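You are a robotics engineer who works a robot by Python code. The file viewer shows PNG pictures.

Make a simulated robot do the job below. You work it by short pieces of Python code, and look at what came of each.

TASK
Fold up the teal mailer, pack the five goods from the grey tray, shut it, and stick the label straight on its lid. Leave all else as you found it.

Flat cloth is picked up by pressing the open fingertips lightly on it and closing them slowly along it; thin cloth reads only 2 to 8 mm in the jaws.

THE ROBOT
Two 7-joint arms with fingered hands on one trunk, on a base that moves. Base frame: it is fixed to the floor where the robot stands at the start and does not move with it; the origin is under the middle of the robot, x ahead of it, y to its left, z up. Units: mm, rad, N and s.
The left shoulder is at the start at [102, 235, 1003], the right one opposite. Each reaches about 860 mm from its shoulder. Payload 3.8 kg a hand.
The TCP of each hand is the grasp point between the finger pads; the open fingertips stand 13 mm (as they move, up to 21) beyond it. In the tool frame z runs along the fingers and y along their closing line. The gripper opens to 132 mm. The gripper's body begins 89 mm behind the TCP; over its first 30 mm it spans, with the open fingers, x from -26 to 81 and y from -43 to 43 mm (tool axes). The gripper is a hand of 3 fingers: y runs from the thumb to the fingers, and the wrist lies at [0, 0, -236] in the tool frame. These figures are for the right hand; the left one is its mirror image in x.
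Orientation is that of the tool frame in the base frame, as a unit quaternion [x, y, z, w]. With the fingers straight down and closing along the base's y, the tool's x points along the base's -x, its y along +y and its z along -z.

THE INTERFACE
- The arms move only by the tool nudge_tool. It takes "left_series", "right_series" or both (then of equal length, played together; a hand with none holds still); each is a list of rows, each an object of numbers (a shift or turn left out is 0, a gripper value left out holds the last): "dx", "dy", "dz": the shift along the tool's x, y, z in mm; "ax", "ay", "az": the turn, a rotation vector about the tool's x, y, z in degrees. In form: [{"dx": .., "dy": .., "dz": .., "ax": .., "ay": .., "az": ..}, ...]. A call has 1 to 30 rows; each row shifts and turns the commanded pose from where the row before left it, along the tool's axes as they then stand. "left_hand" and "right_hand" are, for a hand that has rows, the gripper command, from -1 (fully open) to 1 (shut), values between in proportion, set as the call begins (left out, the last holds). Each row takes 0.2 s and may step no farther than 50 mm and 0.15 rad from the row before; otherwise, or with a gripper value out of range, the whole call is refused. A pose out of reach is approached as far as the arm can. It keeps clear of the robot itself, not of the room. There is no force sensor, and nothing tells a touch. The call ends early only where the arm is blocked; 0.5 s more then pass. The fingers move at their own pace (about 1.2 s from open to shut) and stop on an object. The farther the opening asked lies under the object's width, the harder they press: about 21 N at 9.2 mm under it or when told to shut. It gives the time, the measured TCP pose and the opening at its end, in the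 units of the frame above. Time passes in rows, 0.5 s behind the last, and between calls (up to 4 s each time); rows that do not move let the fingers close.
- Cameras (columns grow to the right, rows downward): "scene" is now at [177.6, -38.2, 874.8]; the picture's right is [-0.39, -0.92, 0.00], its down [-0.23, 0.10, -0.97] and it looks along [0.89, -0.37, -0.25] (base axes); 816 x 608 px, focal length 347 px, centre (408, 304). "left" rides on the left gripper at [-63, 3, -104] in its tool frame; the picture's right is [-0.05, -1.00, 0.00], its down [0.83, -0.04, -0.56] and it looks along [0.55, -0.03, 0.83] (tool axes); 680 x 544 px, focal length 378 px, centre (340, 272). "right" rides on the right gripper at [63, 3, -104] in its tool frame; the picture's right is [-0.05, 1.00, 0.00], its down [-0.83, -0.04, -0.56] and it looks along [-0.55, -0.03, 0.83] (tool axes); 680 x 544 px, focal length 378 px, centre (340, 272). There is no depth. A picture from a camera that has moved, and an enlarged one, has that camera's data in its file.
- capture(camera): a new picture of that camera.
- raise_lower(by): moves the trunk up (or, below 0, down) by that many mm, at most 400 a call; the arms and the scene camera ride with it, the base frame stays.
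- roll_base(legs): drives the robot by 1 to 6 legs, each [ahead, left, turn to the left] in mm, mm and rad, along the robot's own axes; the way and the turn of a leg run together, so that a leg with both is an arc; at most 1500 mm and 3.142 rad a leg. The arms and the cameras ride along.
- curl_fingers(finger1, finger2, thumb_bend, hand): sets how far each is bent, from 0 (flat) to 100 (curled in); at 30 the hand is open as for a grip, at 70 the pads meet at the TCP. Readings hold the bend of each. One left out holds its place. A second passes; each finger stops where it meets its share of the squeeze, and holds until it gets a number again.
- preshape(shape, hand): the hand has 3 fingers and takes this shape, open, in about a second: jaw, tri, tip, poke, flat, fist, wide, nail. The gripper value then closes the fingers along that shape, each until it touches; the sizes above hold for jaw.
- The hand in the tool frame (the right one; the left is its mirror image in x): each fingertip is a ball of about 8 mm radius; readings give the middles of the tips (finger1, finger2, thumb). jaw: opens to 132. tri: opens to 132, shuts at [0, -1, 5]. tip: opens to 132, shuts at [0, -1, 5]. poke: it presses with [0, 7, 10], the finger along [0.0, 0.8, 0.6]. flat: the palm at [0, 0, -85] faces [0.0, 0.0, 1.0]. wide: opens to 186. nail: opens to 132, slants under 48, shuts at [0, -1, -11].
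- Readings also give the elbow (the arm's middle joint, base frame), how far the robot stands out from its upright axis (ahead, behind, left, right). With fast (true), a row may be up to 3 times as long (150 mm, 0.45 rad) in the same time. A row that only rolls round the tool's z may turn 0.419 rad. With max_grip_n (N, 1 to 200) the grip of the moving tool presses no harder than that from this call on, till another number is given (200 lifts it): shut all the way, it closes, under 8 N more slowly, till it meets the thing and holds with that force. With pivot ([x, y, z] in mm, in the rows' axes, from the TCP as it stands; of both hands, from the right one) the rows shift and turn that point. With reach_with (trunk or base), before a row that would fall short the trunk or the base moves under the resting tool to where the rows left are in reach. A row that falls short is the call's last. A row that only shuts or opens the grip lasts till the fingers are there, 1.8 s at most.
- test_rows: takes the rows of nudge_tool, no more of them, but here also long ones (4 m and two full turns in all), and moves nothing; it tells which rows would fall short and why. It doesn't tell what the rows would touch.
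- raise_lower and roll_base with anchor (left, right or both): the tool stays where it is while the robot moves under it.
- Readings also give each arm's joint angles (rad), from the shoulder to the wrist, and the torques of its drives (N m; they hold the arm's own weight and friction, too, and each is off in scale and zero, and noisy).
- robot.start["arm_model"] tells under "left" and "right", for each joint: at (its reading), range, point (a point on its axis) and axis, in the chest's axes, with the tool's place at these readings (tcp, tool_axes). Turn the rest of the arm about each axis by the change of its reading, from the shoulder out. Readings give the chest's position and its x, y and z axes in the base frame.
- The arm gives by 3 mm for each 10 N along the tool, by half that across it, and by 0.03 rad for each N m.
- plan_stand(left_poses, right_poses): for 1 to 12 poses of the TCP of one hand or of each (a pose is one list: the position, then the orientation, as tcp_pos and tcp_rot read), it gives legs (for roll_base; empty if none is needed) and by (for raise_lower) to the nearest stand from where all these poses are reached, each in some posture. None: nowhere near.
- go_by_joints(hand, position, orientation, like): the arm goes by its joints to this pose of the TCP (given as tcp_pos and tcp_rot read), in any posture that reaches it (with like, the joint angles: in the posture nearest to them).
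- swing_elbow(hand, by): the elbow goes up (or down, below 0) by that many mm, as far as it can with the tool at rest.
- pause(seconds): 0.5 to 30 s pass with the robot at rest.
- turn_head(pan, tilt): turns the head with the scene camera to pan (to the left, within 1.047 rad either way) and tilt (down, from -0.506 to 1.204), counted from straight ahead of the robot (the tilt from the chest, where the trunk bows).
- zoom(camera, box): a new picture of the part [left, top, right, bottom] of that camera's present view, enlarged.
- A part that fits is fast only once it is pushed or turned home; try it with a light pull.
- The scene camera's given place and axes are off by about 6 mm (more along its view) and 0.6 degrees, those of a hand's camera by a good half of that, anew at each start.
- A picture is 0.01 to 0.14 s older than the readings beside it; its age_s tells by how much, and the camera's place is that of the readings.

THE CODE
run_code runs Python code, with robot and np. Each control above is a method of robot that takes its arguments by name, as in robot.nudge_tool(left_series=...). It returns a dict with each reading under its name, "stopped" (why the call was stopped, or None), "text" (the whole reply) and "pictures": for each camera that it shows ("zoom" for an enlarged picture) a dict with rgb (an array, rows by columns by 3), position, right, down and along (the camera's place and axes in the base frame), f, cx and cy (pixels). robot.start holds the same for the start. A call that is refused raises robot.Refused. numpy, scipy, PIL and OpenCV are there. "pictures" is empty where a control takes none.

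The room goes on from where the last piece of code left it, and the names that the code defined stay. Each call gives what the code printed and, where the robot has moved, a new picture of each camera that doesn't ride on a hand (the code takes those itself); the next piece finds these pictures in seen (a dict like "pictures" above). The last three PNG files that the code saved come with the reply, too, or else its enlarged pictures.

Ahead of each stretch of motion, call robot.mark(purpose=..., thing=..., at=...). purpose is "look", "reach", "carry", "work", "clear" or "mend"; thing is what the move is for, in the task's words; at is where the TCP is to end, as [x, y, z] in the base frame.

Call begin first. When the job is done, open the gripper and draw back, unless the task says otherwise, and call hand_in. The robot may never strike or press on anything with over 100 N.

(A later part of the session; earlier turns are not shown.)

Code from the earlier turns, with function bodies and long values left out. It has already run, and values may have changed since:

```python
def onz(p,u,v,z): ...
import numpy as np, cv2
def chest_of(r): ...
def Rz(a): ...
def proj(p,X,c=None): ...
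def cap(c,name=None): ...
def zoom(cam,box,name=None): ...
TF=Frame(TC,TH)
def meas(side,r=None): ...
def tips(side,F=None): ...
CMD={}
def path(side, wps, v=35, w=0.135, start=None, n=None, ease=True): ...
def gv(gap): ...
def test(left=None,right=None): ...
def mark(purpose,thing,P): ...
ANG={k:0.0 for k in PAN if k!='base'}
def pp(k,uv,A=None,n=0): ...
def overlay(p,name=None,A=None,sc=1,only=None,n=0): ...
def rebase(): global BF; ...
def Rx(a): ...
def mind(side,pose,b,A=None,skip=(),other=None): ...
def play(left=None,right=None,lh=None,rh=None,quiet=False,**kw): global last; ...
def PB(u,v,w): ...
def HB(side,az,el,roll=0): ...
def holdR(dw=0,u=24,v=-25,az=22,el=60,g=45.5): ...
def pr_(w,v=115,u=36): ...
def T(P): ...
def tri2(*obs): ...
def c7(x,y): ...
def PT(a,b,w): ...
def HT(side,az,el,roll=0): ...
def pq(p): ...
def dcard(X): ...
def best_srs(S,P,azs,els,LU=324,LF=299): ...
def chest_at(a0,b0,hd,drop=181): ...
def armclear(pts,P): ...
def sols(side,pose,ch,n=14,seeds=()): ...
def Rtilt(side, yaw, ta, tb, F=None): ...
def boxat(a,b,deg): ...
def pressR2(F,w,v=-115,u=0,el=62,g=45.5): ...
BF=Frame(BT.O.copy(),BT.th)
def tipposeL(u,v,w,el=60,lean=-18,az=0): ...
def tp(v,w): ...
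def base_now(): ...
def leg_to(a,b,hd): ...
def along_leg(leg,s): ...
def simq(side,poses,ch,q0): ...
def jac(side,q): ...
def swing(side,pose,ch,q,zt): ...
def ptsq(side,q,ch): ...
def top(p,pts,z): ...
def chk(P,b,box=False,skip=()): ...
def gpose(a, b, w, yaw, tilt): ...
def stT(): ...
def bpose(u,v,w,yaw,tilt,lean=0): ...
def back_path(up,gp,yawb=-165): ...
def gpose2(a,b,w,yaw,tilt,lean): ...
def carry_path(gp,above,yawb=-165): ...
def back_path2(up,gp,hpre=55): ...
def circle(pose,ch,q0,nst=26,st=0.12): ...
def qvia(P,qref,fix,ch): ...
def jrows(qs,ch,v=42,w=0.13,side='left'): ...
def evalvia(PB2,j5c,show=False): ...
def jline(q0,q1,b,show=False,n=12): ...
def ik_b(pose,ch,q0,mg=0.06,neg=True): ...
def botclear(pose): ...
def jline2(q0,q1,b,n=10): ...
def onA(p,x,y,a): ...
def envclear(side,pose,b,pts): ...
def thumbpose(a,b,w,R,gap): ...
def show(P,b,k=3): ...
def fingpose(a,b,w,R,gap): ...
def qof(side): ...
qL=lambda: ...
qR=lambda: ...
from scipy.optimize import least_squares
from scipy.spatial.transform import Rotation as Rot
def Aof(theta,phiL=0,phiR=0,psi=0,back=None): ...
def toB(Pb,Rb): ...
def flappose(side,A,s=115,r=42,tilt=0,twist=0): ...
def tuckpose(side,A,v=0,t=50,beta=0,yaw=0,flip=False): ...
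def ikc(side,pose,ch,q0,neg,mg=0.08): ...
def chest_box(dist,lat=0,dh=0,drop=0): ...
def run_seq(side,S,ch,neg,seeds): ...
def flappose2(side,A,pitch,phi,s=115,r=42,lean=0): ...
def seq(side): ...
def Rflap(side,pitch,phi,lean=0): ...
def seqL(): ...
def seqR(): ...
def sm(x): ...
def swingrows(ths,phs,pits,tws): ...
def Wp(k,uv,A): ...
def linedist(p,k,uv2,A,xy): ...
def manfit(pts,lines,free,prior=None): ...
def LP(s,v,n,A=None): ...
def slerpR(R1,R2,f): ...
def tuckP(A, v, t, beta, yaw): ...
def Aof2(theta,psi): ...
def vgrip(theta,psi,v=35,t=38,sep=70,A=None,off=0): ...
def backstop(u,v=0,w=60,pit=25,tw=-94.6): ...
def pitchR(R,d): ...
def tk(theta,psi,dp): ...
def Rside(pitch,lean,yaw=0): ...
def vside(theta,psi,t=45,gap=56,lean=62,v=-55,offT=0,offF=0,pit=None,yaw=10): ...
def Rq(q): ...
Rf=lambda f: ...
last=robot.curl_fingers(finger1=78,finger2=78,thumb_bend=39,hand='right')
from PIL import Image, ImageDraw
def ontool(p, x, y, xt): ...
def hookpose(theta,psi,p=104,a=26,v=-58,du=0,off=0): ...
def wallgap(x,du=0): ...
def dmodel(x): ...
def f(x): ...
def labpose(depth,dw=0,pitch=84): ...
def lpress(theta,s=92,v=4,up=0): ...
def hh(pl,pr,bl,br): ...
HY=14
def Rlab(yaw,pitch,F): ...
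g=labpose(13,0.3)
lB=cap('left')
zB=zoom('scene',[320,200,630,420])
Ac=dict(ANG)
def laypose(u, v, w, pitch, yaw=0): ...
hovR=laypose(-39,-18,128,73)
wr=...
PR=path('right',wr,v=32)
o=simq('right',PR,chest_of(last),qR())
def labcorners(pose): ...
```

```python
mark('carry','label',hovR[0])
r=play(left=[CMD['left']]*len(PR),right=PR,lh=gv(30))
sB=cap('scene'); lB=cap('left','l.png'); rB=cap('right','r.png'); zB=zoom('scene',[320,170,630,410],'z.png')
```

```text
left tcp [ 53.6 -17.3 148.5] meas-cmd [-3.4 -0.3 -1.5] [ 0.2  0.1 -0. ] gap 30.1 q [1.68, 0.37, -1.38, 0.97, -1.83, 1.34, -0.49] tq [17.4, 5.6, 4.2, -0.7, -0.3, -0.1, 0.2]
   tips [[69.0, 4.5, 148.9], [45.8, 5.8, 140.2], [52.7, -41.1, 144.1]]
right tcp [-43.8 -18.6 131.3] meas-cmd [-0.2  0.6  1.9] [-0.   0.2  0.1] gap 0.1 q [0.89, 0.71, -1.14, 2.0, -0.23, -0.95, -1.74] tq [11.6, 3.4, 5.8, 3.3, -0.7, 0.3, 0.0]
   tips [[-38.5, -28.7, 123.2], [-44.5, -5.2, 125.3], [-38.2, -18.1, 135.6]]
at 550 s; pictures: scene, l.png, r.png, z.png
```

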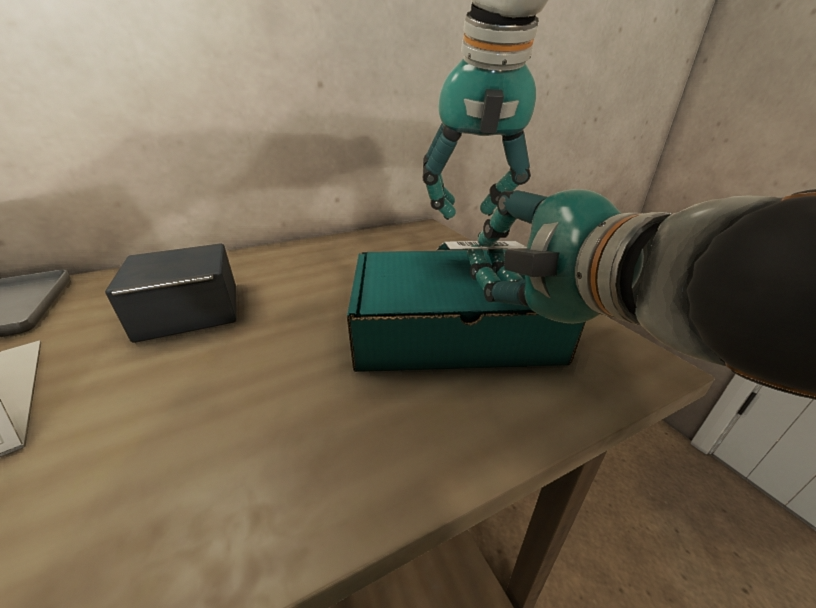

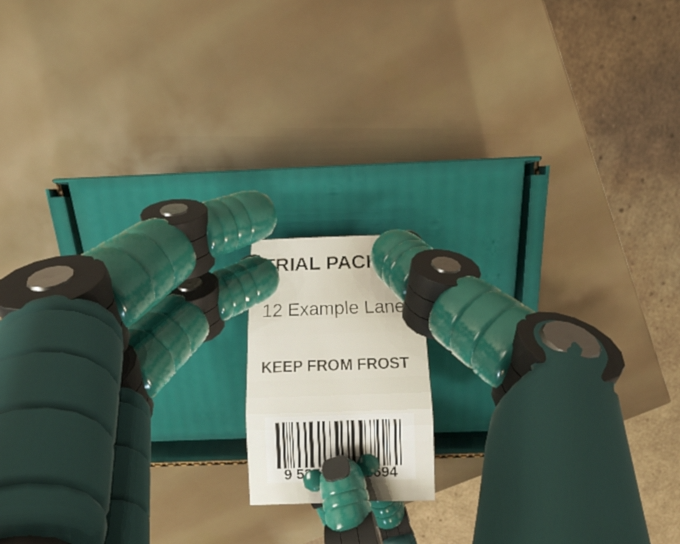

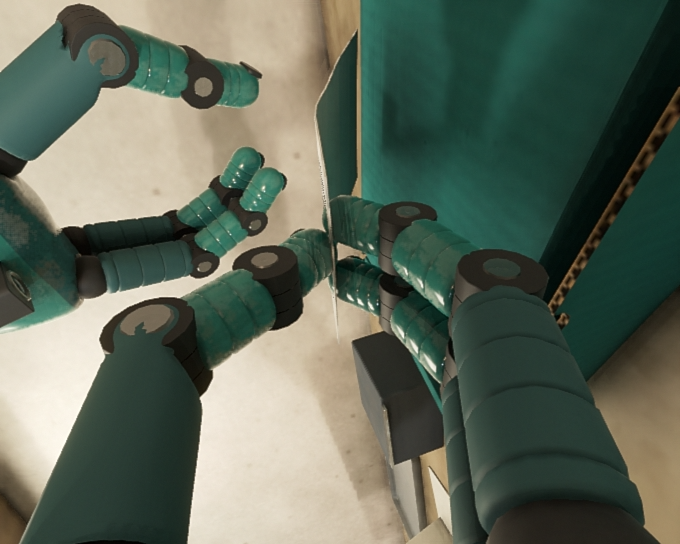

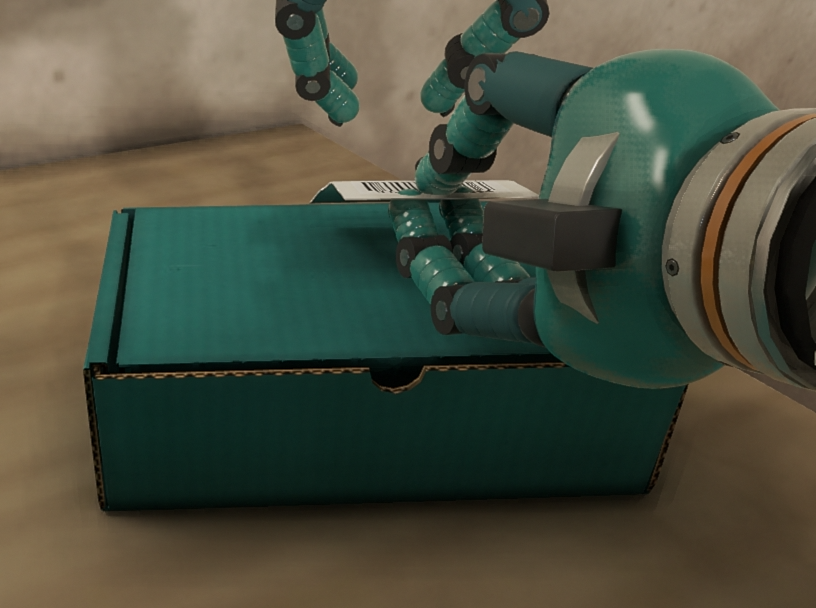

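```python
zl=zoom('left',[215,215,465,520],'z.png'); zr=zoom('right',[250,0,450,360],'z2.png')
SEG=115/3
def lmodel(x,Wd=76.2):
    u,v,w,yaw,roll,p1,p2,p3=x[:8]; R=Rz(np.radians(yaw))@Rot.from_rotvec([np.radians(roll),0,0]).as_matrix(); pts=[np.zeros(3)]
    for p in (p1,p2,p3): pts.append(pts[-1]+SEG*np.array([np.cos(np.radians(p)),0,-np.sin(np.radians(p))]))
    M={}
    for i,c in enumerate(pts):
        M['L%d'%i]=np.array([u,v,w])+R@(c+[0,Wd/2,0]); M['R%d'%i]=np.array([u,v,w])+R@(c+[0,-Wd/2,0])
    return M
def lfit(pts,lines,x0):
    def f(x):
        M=lmodel(x); r=[]
        for p,k,xy in pts: r+=list((np.ravel(proj(p,PB(*M[k])))[:2]-xy)*378/p['f'])
        for p,k1,k2,xy in lines:
            a,b=[np.ravel(proj(p,PB(*M[k])))[:2] for k in (k1,k2)]; d=(b-a)/np.linalg.norm(b-a); r.append(np.cross(d,np.array(xy)-a)*378/p['f'])
        return np.r_[r,0.03*(x-np.array(x0))]
    r=least_squares(f,x0); print(np.round(r.x,1).tolist(),np.round(r.fun[:-8],1).tolist()); return r.x
def ldraw(p,x,name,sc=1):
    M=lmodel(x); im=Image.fromarray(p['rgb']); im=im.resize((int(im.width*sc),int(im.height*sc))); d=ImageDraw.Draw(im)
    for s_ in (['L0','L1','L2','L3','R3','R2','R1','R0','L0'],['L1','R1'],['L2','R2']): d.line([tuple(np.ravel(proj(p,PB(*M[k])))[:2]*sc) for k in s_],fill=(255,0,0))
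    im.save(name)
LX=lfit([(lB,'L3',(250,241)),(lB,'L0',(249,504)),(lB,'R0',(436,501)),(lB,'L1',(245,410)),(rB,'R3',(357,30)),(rB,'R1',(316,107)),(rB,'L0',(339,344)),(zB,'L3',(310,203)),(zB,'L1',(332,181)),(zB,'L0',(344,201))],
        [(lB,'L3','R3',(372,236)),(lB,'R1','R2',(428,350))],[-52,-18,133,0,0,12,30,35])
M=lmodel(LX); print({k:v.round(1).tolist() for k,v in M.items()})
ldraw(zl,LX,'z.png'); ldraw(zr,LX,'z2.png')
```

```text
[-51.6, -17.5, 133.4, 0.1, -0.2, 13.4, 15.8, 42.8] [0.5, 0.3, -0.4, 0.4, -1.4, -1.1, -0.3, 1.6, -0.7, -1.2, -0.2, -1.5, -0.2, 0.3, -1.4, 1.2, -1.9, 1.8, -0.9, -0.8, -0.1, -0.2]
{'L0': [-51.7, 20.6, 133.3], 'R0': [-51.6, -55.6, 133.5], 'L1': [-14.4, 20.6, 124.4], 'R1': [-14.3, -55.6, 124.6], 'L2': [22.5, 20.7, 114.0], 'R2': [22.6, -55.5, 114.2], 'L3': [50.6, 20.6, 87.9], 'R3': [50.7, -55.6, 88.2]}
at 550 s; pictures: z.png, z2.png
```

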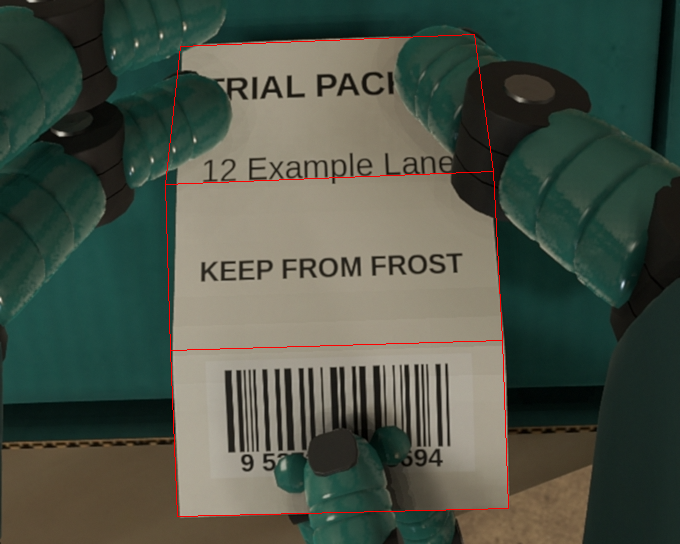

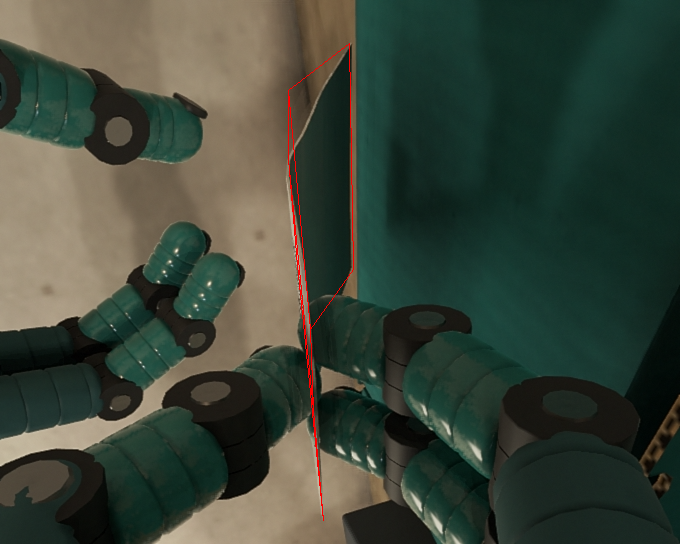

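```python
lay=[(-33,124,73),(-28,117,73),(-28.5,111,70),(-30.5,105,66),(-32.3,100.5,62),(-33,98.5,60)]
PR=[laypose(u,-18.3,w,p) for u,w,p in lay]
print([mind('right',p,70,Ac) for p in PR])
RL=BF.R@Rflap('left',18,-104.3); tl=np.array(last['left_fingertips']); lo=(BF.R.T@RL@tl.T).T; print(lo.round(1)); low=(lo[1]+lo[2])/2
def lidw(u): return 74.4+1.4-(81.8-u)*np.sin(np.radians(1.75))
def lp(u,up,v=-18): return (PB(*(np.array([u,v,lidw(u)+0.5+10+up])-low)),RL)
PL=path('left',[lp(55,26)],n=len(PR))
print(min(hh(a,b,60,70) for a,b in zip(PL,PR)), simq('left',PL+[lp(55,0)],chest_of(last),qL())[-1][:2])
mark('carry','label',PR[-1][0])
r=play(left=PL,right=PR)
sB=cap('scene'); lB=cap('left','l.png'); rB=cap('right','r.png'); zB=zoom('scene',[320,170,630,410],'z.png')
```

```text
[(16.5, 'f1P-front'), (9.2, 'f1P-front'), (6.0, 'f1P-front'), (4.0, 'f1P-front'), (3.8, 'f1M-front'), (3.4, 'f1M-front')]
[[ 18.3  19.3   0.7]
 [ -4.6  24.3  -7.1]
 [ -4.5 -23.3  -5.4]]
(49, 'block', 'thP') (array([ 1.6,  0.3, -1.4,  0.8, -1.8,  1.3, -0.7]), np.float64(0.0001357715536392631))
left tcp [ 59.3 -17.2 115. ] meas-cmd [-0.3  1.3 -2.7] [-0.1 -0.1 -0. ] gap 30.1 q [1.64, 0.32, -1.4, 0.86, -1.81, 1.29, -0.7] tq [18.4, 6.0, 3.9, 0.0, -0.3, -0.2, 0.1]
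   tips [[77.6, 2.2, 115.7], [54.6, 7.1, 107.9], [54.8, -40.4, 109.7]]
right tcp [-36.7 -20.  102. ] meas-cmd [ 0.5 -0.5  1.1] [0.1 0.1 0.2] gap 0.1 q [1.0, 0.72, -1.17, 1.94, 0.11, -0.96, -1.79] tq [12.2, 3.9, 6.0, 3.4, -0.6, 0.3, -0.0]
   tips [[-33.3, -30.1, 92.9], [-38.8, -6.7, 96.4], [-30.3, -19.5, 105.0]]
at 552 s; pictures: scene, l.png, r.png, z.png
```

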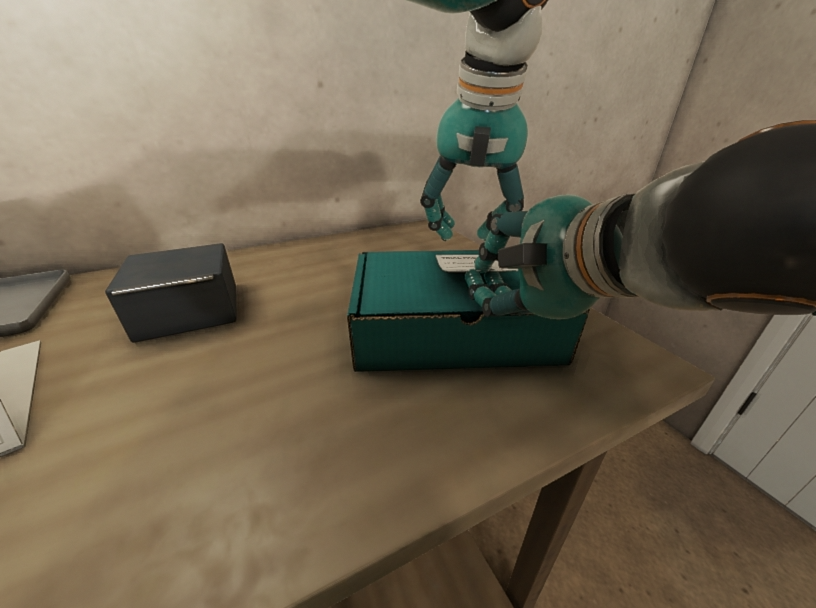

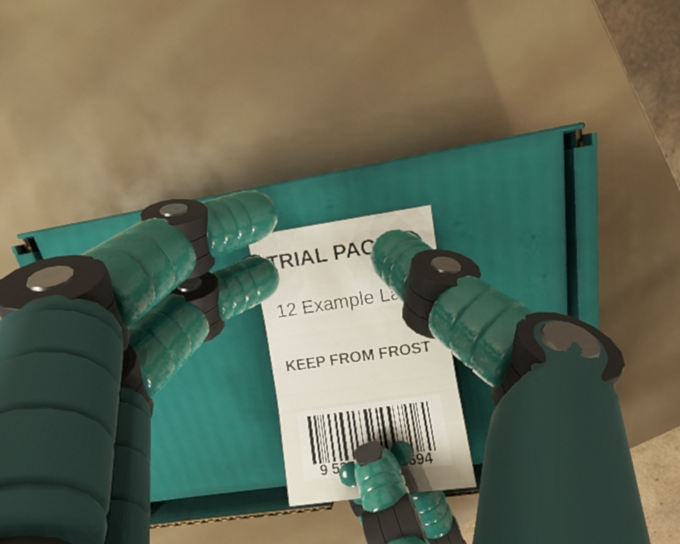

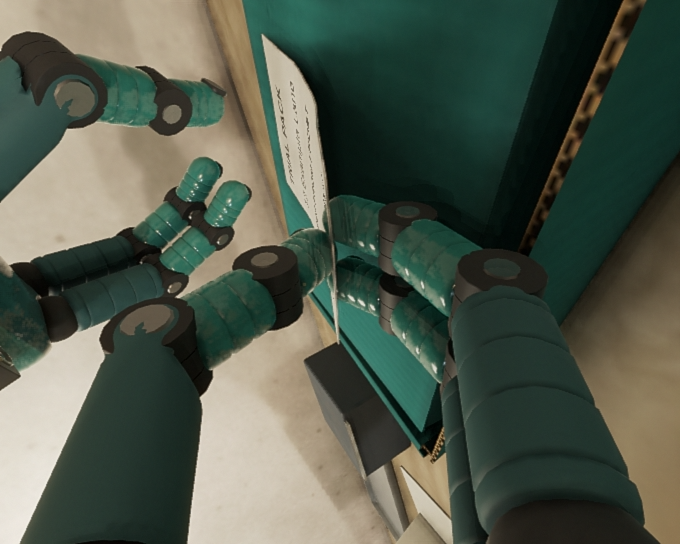

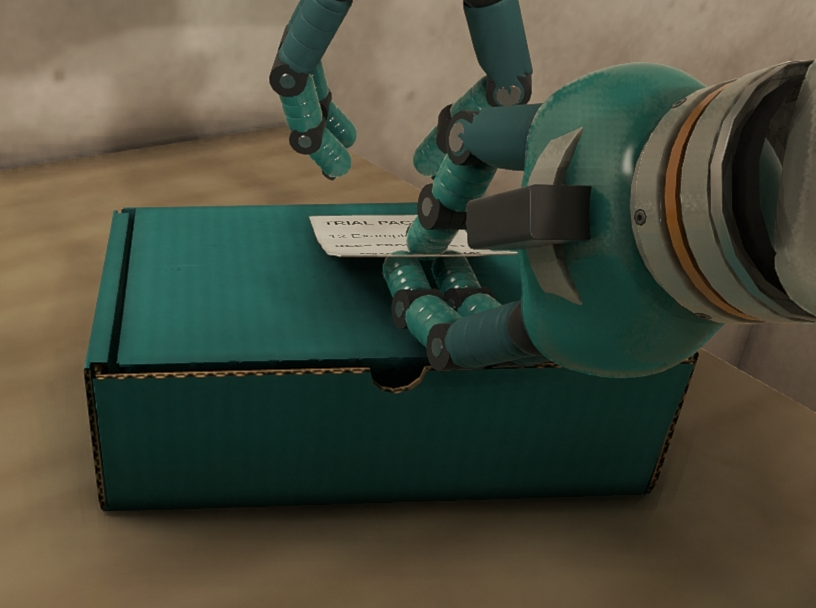

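```python
def onlid(p,x,y,dz=0.6):
    X=BF.inv(np.array(onz(p,x,y,801+75.)));X=BF.inv(np.array(onz(p,x,y,801+lidw(X[0])+dz))); return X.round(1)
print('label far R',onlid(lB,430.5,205),'far edge',onlid(lB,277,231),'scene far L',onlid(zB,309,216),'rcam far R',onlid(rB,262,34))
print('lid back edge',onlid(lB,120,214,0),onlid(lB,560,128,0),'lid right edge',onlid(lB,564,140,0),onlid(lB,565,290,0))
zl=zoom('left',[215,180,500,520],'z.png')
```

```text
label far R [ 65.2 -56.2  75.9] far edge [65.9  6.3 75.9] scene far L [65.1 17.6 76. ] rcam far R [ 63.2 -57.2  75.9]
lid back edge [84.4 69.2 75.9] [  84.6 -105.9   75.9] lid right edge [  80.1 -107.3   75.7] [  20.2 -106.7   73.9]
at 552 s; pictures: z.png
```

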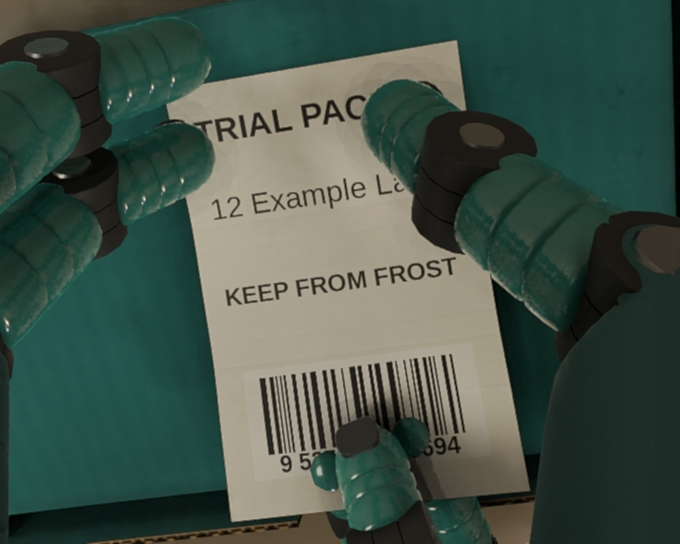

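```python
RL=BF.R@Rflap('left',18,-104.3,lean=-2.0); lo=(BF.R.T@RL@tl.T).T; print(lo.round(1))
if abs(lo[1][2]-lo[2][2])>1.8:
    RL=BF.R@Rflap('left',18,-104.3,lean=2.0); lo=(BF.R.T@RL@tl.T).T; print(lo.round(1))
low=(lo[1]+lo[2])/2
PL=[lp(55,18),lp(55,10),lp(55,4),lp(55,0.5),lp(55,-2),lp(55,-2.5)]
mark('work','label',PL[-1][0])
r=play(left=PL)
rB=cap('right','r.png')
```

```text
[[ 18.3  19.3   1.4]
 [ -4.6  24.5  -6.2]
 [ -4.5 -23.1  -6.2]]
left tcp [ 57.7 -19.7  91.3] meas-cmd [-1.9 -1.   2.1] [-0.4 -0.2 -0. ] gap 30.0 q [1.62, 0.26, -1.42, 0.79, -1.83, 1.27, -0.72] tq [13.4, 5.3, 2.0, -0.2, -0.1, 0.2, 0.0]
   tips [[76.0, -0.4, 92.6], [53.1, 4.8, 84.9], [53.5, -41.4, 86.7]]
right tcp [-37.3 -21.1 100.7] meas-cmd [-0.1 -1.6 -0.2] [0.2 0.2 0.1] gap 0.1 q [1.0, 0.72, -1.17, 1.94, 0.11, -0.96, -1.79] tq [12.5, 3.7, 6.0, 3.6, -0.6, 0.4, 0.0]
   tips [[-33.9, -31.2, 91.6], [-39.3, -7.7, 95.1], [-30.8, -20.6, 103.7]]
at 554 s; pictures: scene, r.png
```

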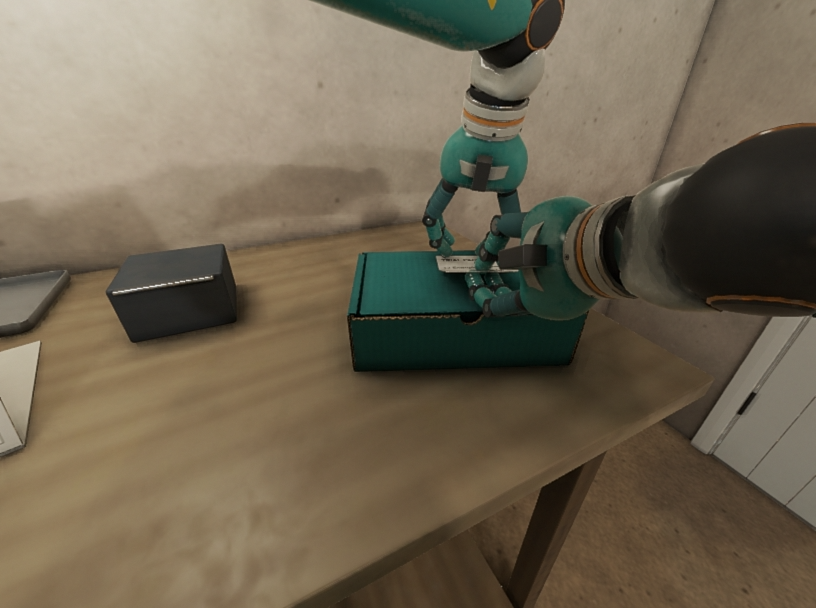

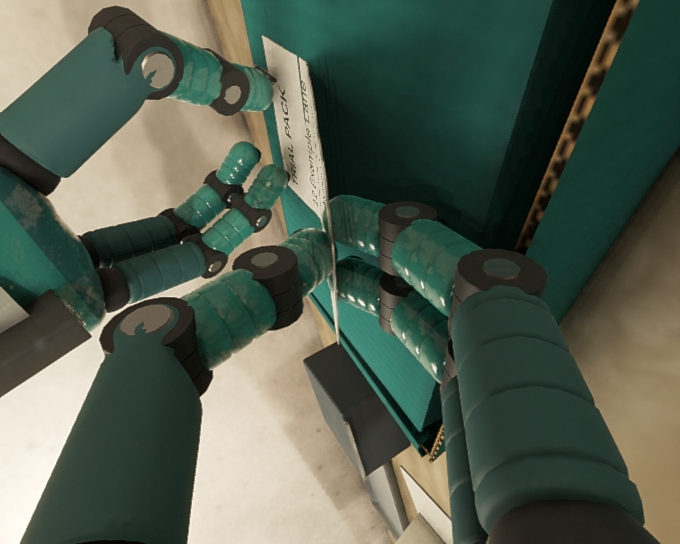

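```python
mark('clear','label',PB(-170,-110,135))
last=robot.curl_fingers(thumb_bend=54,hand='right')
c=CMD['right'][0]; RR=CMD['right'][1]
wr=[(c+BF.R@np.array([-24,0,4.]),RR,10),(c+BF.R@np.array([-60,-10,14.]),RR,22),(PB(-165,-120,135),RR)]
PR=path('right',wr); o=simq('right',PR,chest_of(last),qR())
print([mind('right',p,[70,70,54],Ac)[0] for p in PR],o[-1][0].round(2),max(x[1] for x in o))
r=play(right=PR)
sB=cap('scene'); lB=cap('left','l.png'); zB=zoom('scene',[340,200,600,400],'z.png')
```

```text
[3.8, 5.3, 7.5, 13.9, 24.0, 38.7, 56.8, 76.2, 87.0] [ 0.8  1.2 -1.1  2.4  0.  -1.  -1.7] 0.0003611061999508313
left tcp [ 57.5 -19.7  92.1] meas-cmd [-2.  -0.9  2.9] [-0.6 -0.3 -0. ] gap 29.8 q [1.62, 0.26, -1.42, 0.79, -1.83, 1.27, -0.72] tq [13.6, 5.6, 1.7, -0.5, -0.2, 0.3, 0.1]
   tips [[75.9, -0.4, 93.4], [53.0, 4.8, 85.6], [52.5, -44.6, 86.0]]
right tcp [-164.9 -123.   134.7] meas-cmd [ 0.1 -3.  -0.3] [-0.   0.1  0.1] gap 25.4 q [0.78, 1.21, -1.1, 2.44, 0.04, -0.94, -1.69] tq [8.2, 6.3, 4.8, 2.8, -0.7, 0.3, -0.0]
   tips [[-161.9, -133.4, 124.6], [-166.4, -111.0, 128.7], [-145.5, -122.4, 160.9]]
at 558 s; pictures: scene, l.png, z.png
```

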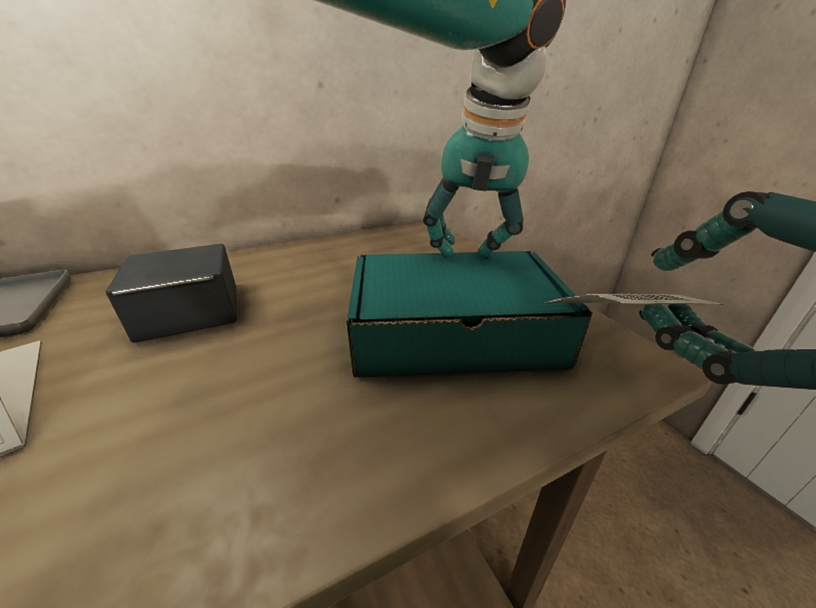

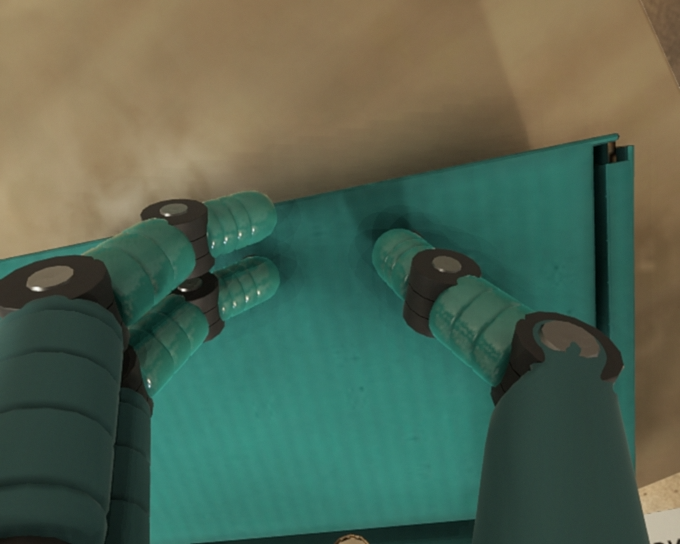

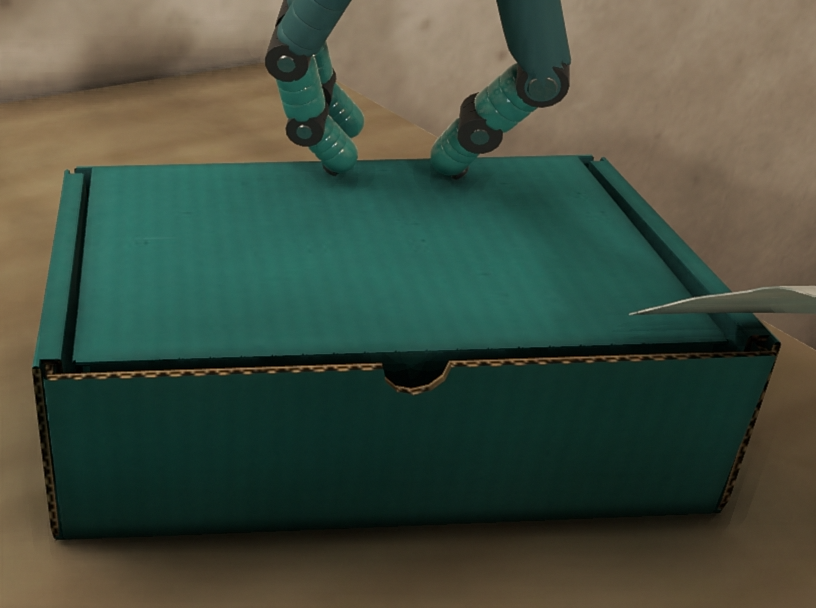

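```python
rB=cap('right','r.png'); zr=zoom('right',[270,130,470,370],'z2.png'); zB=zoom('scene',[590,240,760,370],'z.png')
print(last['right_fingertips'],last['right_bend'])
```

```text
[[12.0, 7.2, 4.9], [-11.2, 5.9, 4.6], [0.4, -32.4, 3.7]] [70.0, 71.0, 56.0]
at 558 s; pictures: r.png, z2.png, z.png
```

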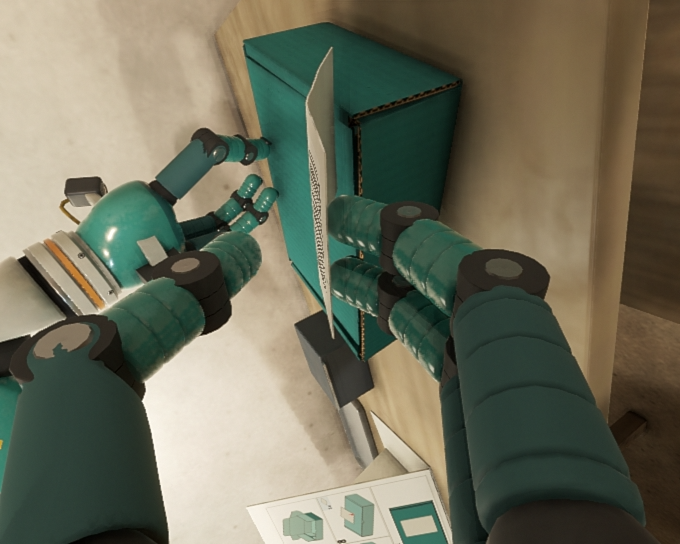

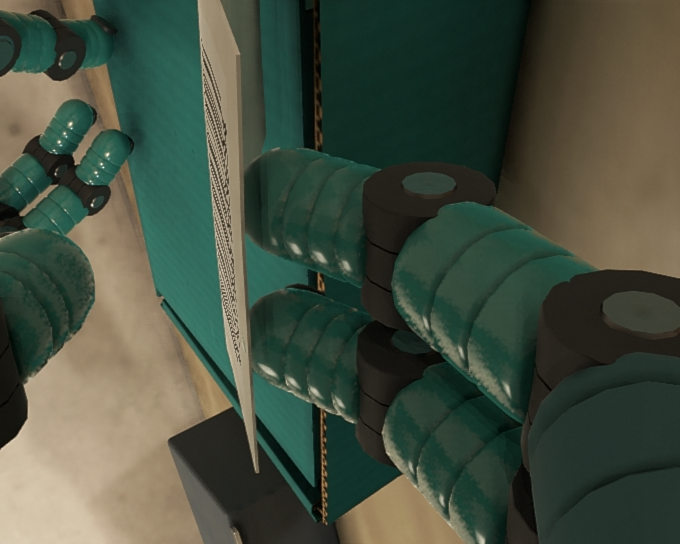

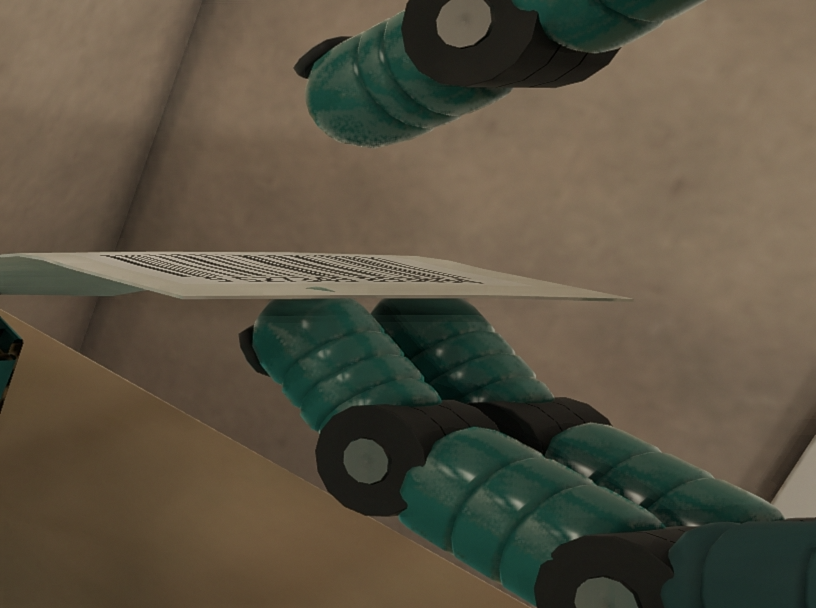

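```python
zB=zoom('scene',[340,200,600,400]); lB=cap('left')
ANG.update(du=-10)
manfit([(zB,'lid',(299.3,110),(75,361)),(zB,'lid',(299.3,-110),(728,343)),(zB,'lid',(149.7,110),(92,169)),(zB,'lid',(149.7,-110),(577,157)),(zB,'front',(-149.5,0),(416,368)),(zB,'front',(-76.5,117.3),(62,538)),(zB,'front',(-149.5,117.3),(47,378)),(zB,'base',(-76.5,-120.2),(722,511)),
        (lB,'lid',(149.7,-110),(593,145)),(rB,'front',(-149.5,-117.3),(357,119)),(rB,'front',(-149.5,117.3),(362,358)),(rB,'base',(-76.5,-120.2),(460,82))],
       [(lB,'lid',[(149.7,80),(149.7,-80)],(10,261)),(lB,'lid',[(299.3,80),(299.3,-80)],(470,521)),(lB,'lid',[(299.3,80),(299.3,-80)],(220,541))],['du','dv','dth','back','lid','front'])
overlay(zB,'o1.png',only=['lid','front','spL','spR','base'])
zr=zoom('right',[280,20,400,360],'z2.png')
```

```text
{'du': -6.9, 'dv': 0.8, 'dth': 0.9, 'back': 86.4, 'lid': 95.7, 'front': 87.7} theta 92.1 [-0.5, 1.8, -1.0, 0.3, -0.3, -0.0, -1.0, 0.1, -0.8, -3.0, 1.1, -0.0, 0.1, -2.1, -1.9, -0.4, 2.4, -2.4, -0.7, 4.7, 0.1, 1.3, 1.7, -1.6, -2.0, 0.5, -1.7, 0.2, 0.0, 0.0, 0.0, -0.0, 0.0]
at 558 s; pictures: o1.png, z2.png
```

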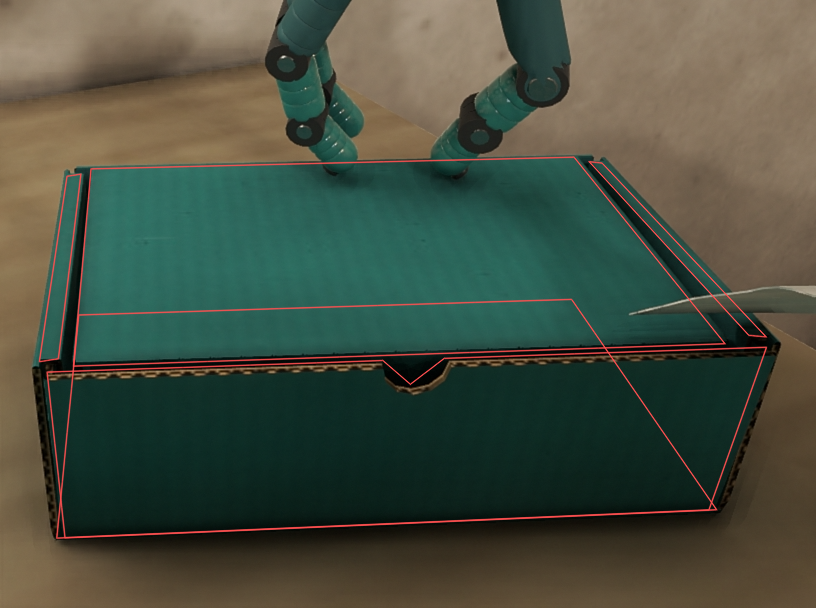

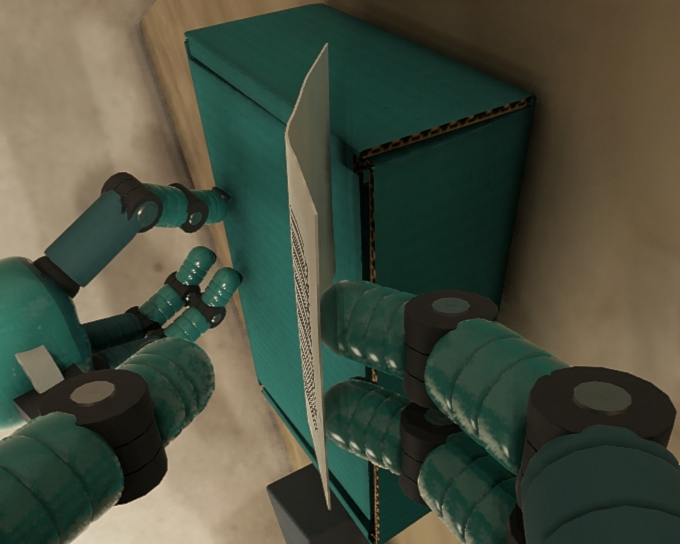

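```python
rebase(); Ac=dict(ANG); Ac['dustL']=Ac['dustR']=89
print(pp('lid',[(299.3,0),(149.7,0)],ANG).round(1))
RL=BF.R@Rflap('left',18,-104.3,lean=-2.0); lo=(BF.R.T@RL@tl.T).T; low=(lo[1]+lo[2])/2
hov=laypose(-33,-18,140,64)
PR=path('right',[(PB(-125,-80,150),slerpR(CMD['right'][1],hov[1],0.3)),hov])
PL=path('left',[lp(58,36)],n=4); PL+=[PL[-1]]*(len(PR)-len(PL))
for p in PR:
    L=labcorners(p); print(BF.inv(p[0]).round(0),BF.inv(L[2]).round(0),hh(PL[-1],p,60,[70,70,54]))
mark('mend','label',laypose(-30,-18,107,60)[0])
r=play(left=PL,right=PR)
sB=cap('scene'); lB=cap('left','l.png'); rB=cap('right','r.png')
```

```text
[[-68.4   0.   68.9]
 [ 81.1   0.   74.5]]
[-150. -106.  141.] [ -57. -144.   88.] (142, 'palm', 'thT')
[-129.  -83.  150.] [ -35. -121.   98.] (114, 'block', 'thT')
[-104.  -64.  150.] [ -10. -102.   99.] (86, 'block', 'thT')
[-79. -46. 149.] [ 17. -83.  99.] (60, 'block', 'thT')
[-52. -28. 145.] [ 45. -65.  97.] (40, 'block', 'thD')
[-37. -19. 142.] [ 60. -56.  95.] (29, 'block', 'thM')
left tcp [ 62.1 -17.9 127.2] meas-cmd [-0.5  0.9 -0.6] [0.1 0.2 0.1] gap 28.3 q [1.67, 0.3, -1.41, 0.85, -1.8, 1.35, -0.69] tq [17.2, 5.6, 3.5, -0.8, -0.3, -0.2, 0.1]
   tips [[80.3, 1.5, 128.5], [57.3, 6.6, 121.0], [58.8, -41.0, 119.7]]
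right tcp [-35.1 -19.9 141.7] meas-cmd [ 2.2 -0.7 -0.4] [-0.  0.  0.] gap 25.4 q [1.02, 0.76, -1.16, 2.03, 0.08, -1.0, -1.78] tq [12.2, 4.2, 6.1, 2.8, -0.7, 0.3, -0.0]
   tips [[-31.4, -30.3, 131.9], [-36.1, -7.9, 135.6], [-17.6, -19.3, 169.2]]
at 560 s; pictures: scene, l.png, r.png
```

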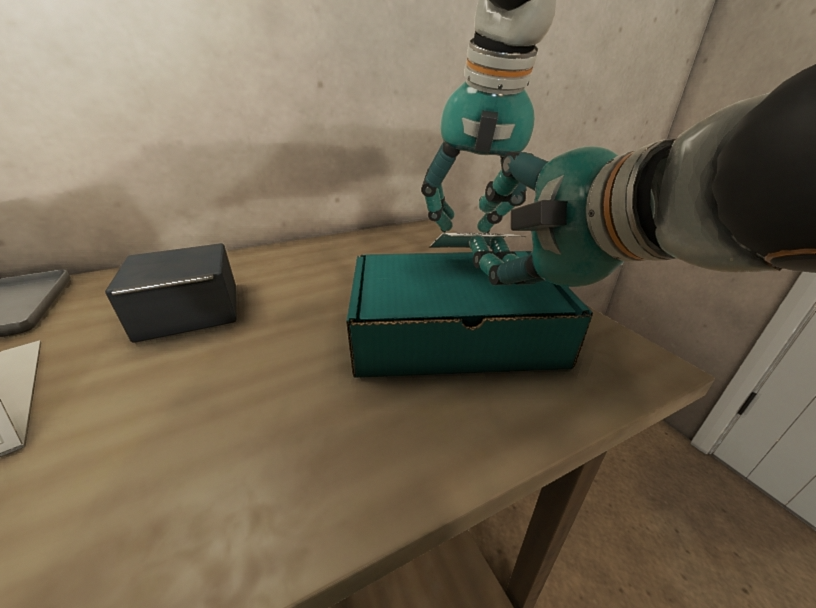

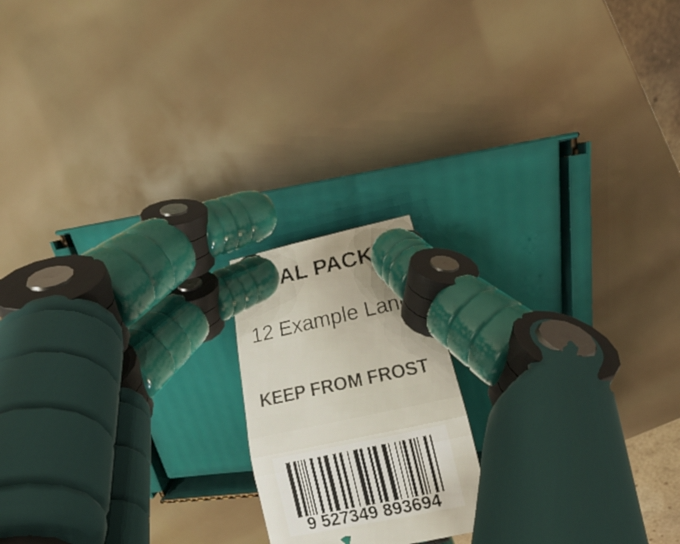

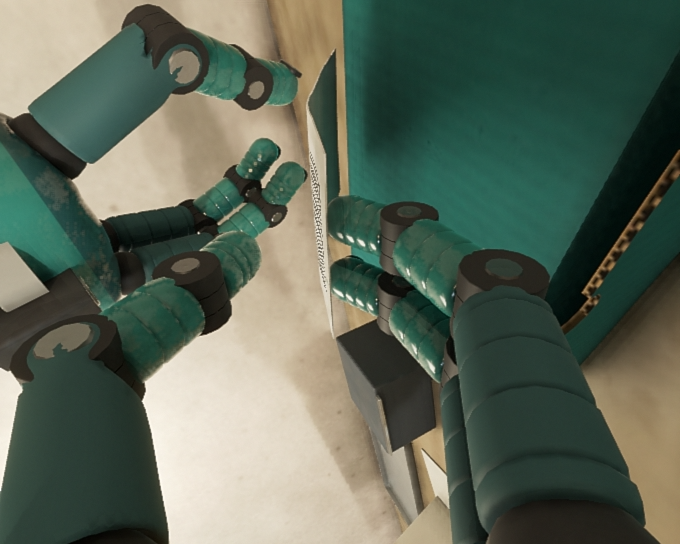

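```python
zl=zoom('left',[200,190,520,544],'z.png'); zr=zoom('right',[270,30,400,350],'z2.png'); zB=zoom('scene',[415,200,545,300],'z3.png')
```

```text
at 560 s; pictures: z.png, z2.png, z3.png
```

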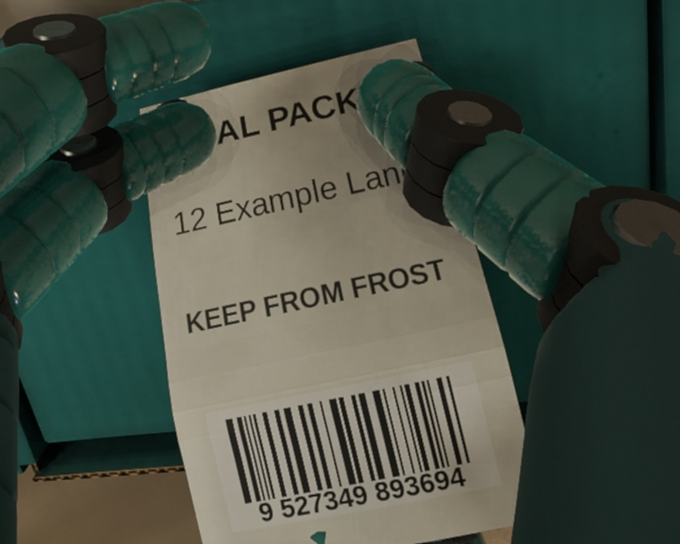

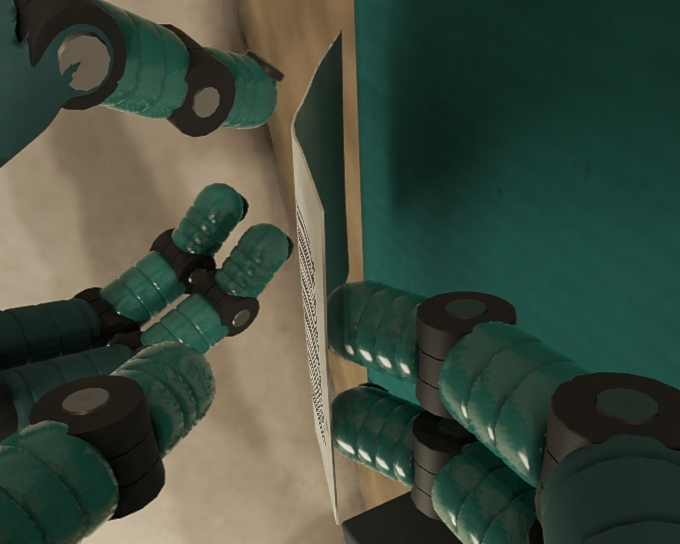

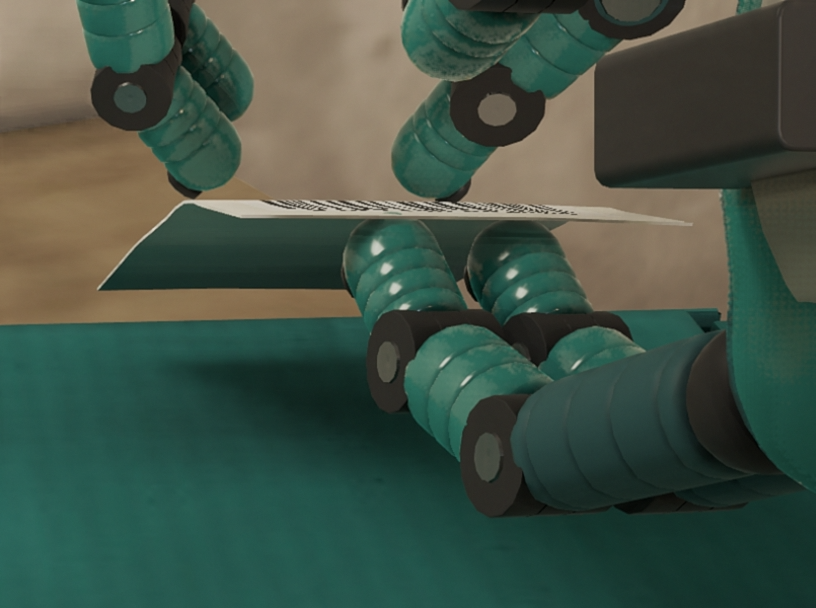

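```python
def tb(*o):
    r=tri2(*o); X=r[0] if isinstance(r,tuple) else r
    return BF.inv(np.array(X)).round(1)
FL=tb((zl,140,108),(zB,100,289)); FR=tb((zl,416,39),(zr,341,32)); NL=tb((zB,242,217),(zr,338,522)); NR=tb((zB,692,223),(zr,323,200))
print(FL,FR,NL,NR)
print('far edge angle',np.degrees(np.arctan2(-(FL-FR)[0],(FL-FR)[1])),'near',np.degrees(np.arctan2(-(NL-NR)[0],(NL-NR)[1])),'axis',np.degrees(np.arctan2(((FL+FR)-(NL+NR))[1],((FL+FR)-(NL+NR))[0])))
def onw(p,x,y,w): return BF.inv(np.array(onz(p,x,y,801+w))).round(1)
w_=(FL[2]+FR[2])/2; print(onw(zl,140,108,w_),onw(zl,416,39,w_)); w_=(NL[2]+NR[2])/2; print(onw(zl,420,543,w_),onw(zl,510,527,w_),'speck',onw(zl,319,537,w_-1))
print('lid back',onlid(lB,70,232,0),onlid(lB,555,138,0))
```

```text
[59.  27.4 93.1] [ 63.9 -46.3  88.3] [-41.5  17.3 145.3] [-35.7 -58.5 140.2]
far edge angle 3.803754989388788 near 4.375583572750652 axis 6.359047311106711
[58.7 29.5 90.7] [ 64.3 -46.2  90.7]
[-35.4 -28.7 142.8] [-32.5 -47.9 142.8] speck [-33.3  -6.9 141.8]
lid back [ 81.9 108.6  75.8] [  82.2 -106.7   75.8]
at 560 s; pictures: none, as the robot has not moved
```

```python
Rcor=BF.R@Rz(np.radians(-4.8))@Rot.from_rotvec([np.radians(-3.6),0,0]).as_matrix()@BF.R.T
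def lay2(u,v,w,pitch):
    R0_=Rcor@Rlab(0,64,BF); R=pitchR(R0_,pitch-64); return (PB(u,v,w)-5*R[:,2],R)
lay=[(-31.5,133,64),(-30.5,125,64),(-33,117,64),(-36.5,110,63),(-39,104,61),(-40.5,100,59),(-41,98.5,58)]
PR=[lay2(u,-16,w,p) for u,w,p in lay]
print([mind('right',p,[70,70,54],Ac) for p in PR])
RL=BF.R@Rflap('left',14,-104.3,lean=-2.0); lo=(BF.R.T@RL@tl.T).T; print(lo.round(1)); low=(lo[1]+lo[2])/2
def lidw(u): return 74.5+1.4-(81.1-u)*np.sin(np.radians(2.0))
PL=path('left',[lp(55,24)],n=len(PR))
print([hh(lp(u,0),PR[-1],60,[70,70,54]) for u in (55,40,28,18)], simq('left',PL+[lp(55,0)],chest_of(last),qL())[-1][:2])
r=play(left=PL,right=PR)
sB=cap('scene'); lB=cap('left','l.png'); rB=cap('right','r.png')
```

```text
[(35.5, 'f1P-front'), (27.5, 'f1P-front'), (20.1, 'f1M-front'), (14.2, 'f1M-front'), (9.7, 'f1M-front'), (7.2, 'f1M-front'), (6.4, 'f1M-front')]
[[ 18.3  19.4   0.1]
 [ -5.1  24.5  -5.9]
 [ -4.9 -23.1  -5.8]]
[(36, 'block', 'thP'), (23, 'block', 'thP'), (13, 'block', 'thP'), (6, 'block', 'thP')] (array([ 1.6,  0.2, -1.4,  0.7, -1.8,  1.3, -0.8]), np.float64(0.00021534171951836096))
left tcp [ 59.6 -18.2 114. ] meas-cmd [-0.4  0.5 -1.4] [0.1 0.  0. ] gap 28.3 q [1.66, 0.25, -1.38, 0.72, -1.75, 1.36, -0.79] tq [18.4, 6.0, 3.3, -0.2, -0.3, -0.2, 0.2]
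   tips [[77.9, 1.1, 114.1], [54.4, 6.3, 108.2], [55.9, -41.4, 106.8]]
right tcp [-44.8 -17.3 100.9] meas-cmd [ 0.4 -0.6 -0.3] [ 0.  -0.1  0.1] gap 25.4 q [1.03, 0.68, -1.2, 1.98, 0.12, -1.15, -1.79] tq [13.3, 3.8, 5.6, 2.9, -0.6, 0.2, -0.0]
   tips [[-42.9, -28.6, 91.5], [-45.5, -5.6, 94.1], [-24.4, -16.5, 126.4]]
at 562 s; pictures: scene, l.png, r.png
```

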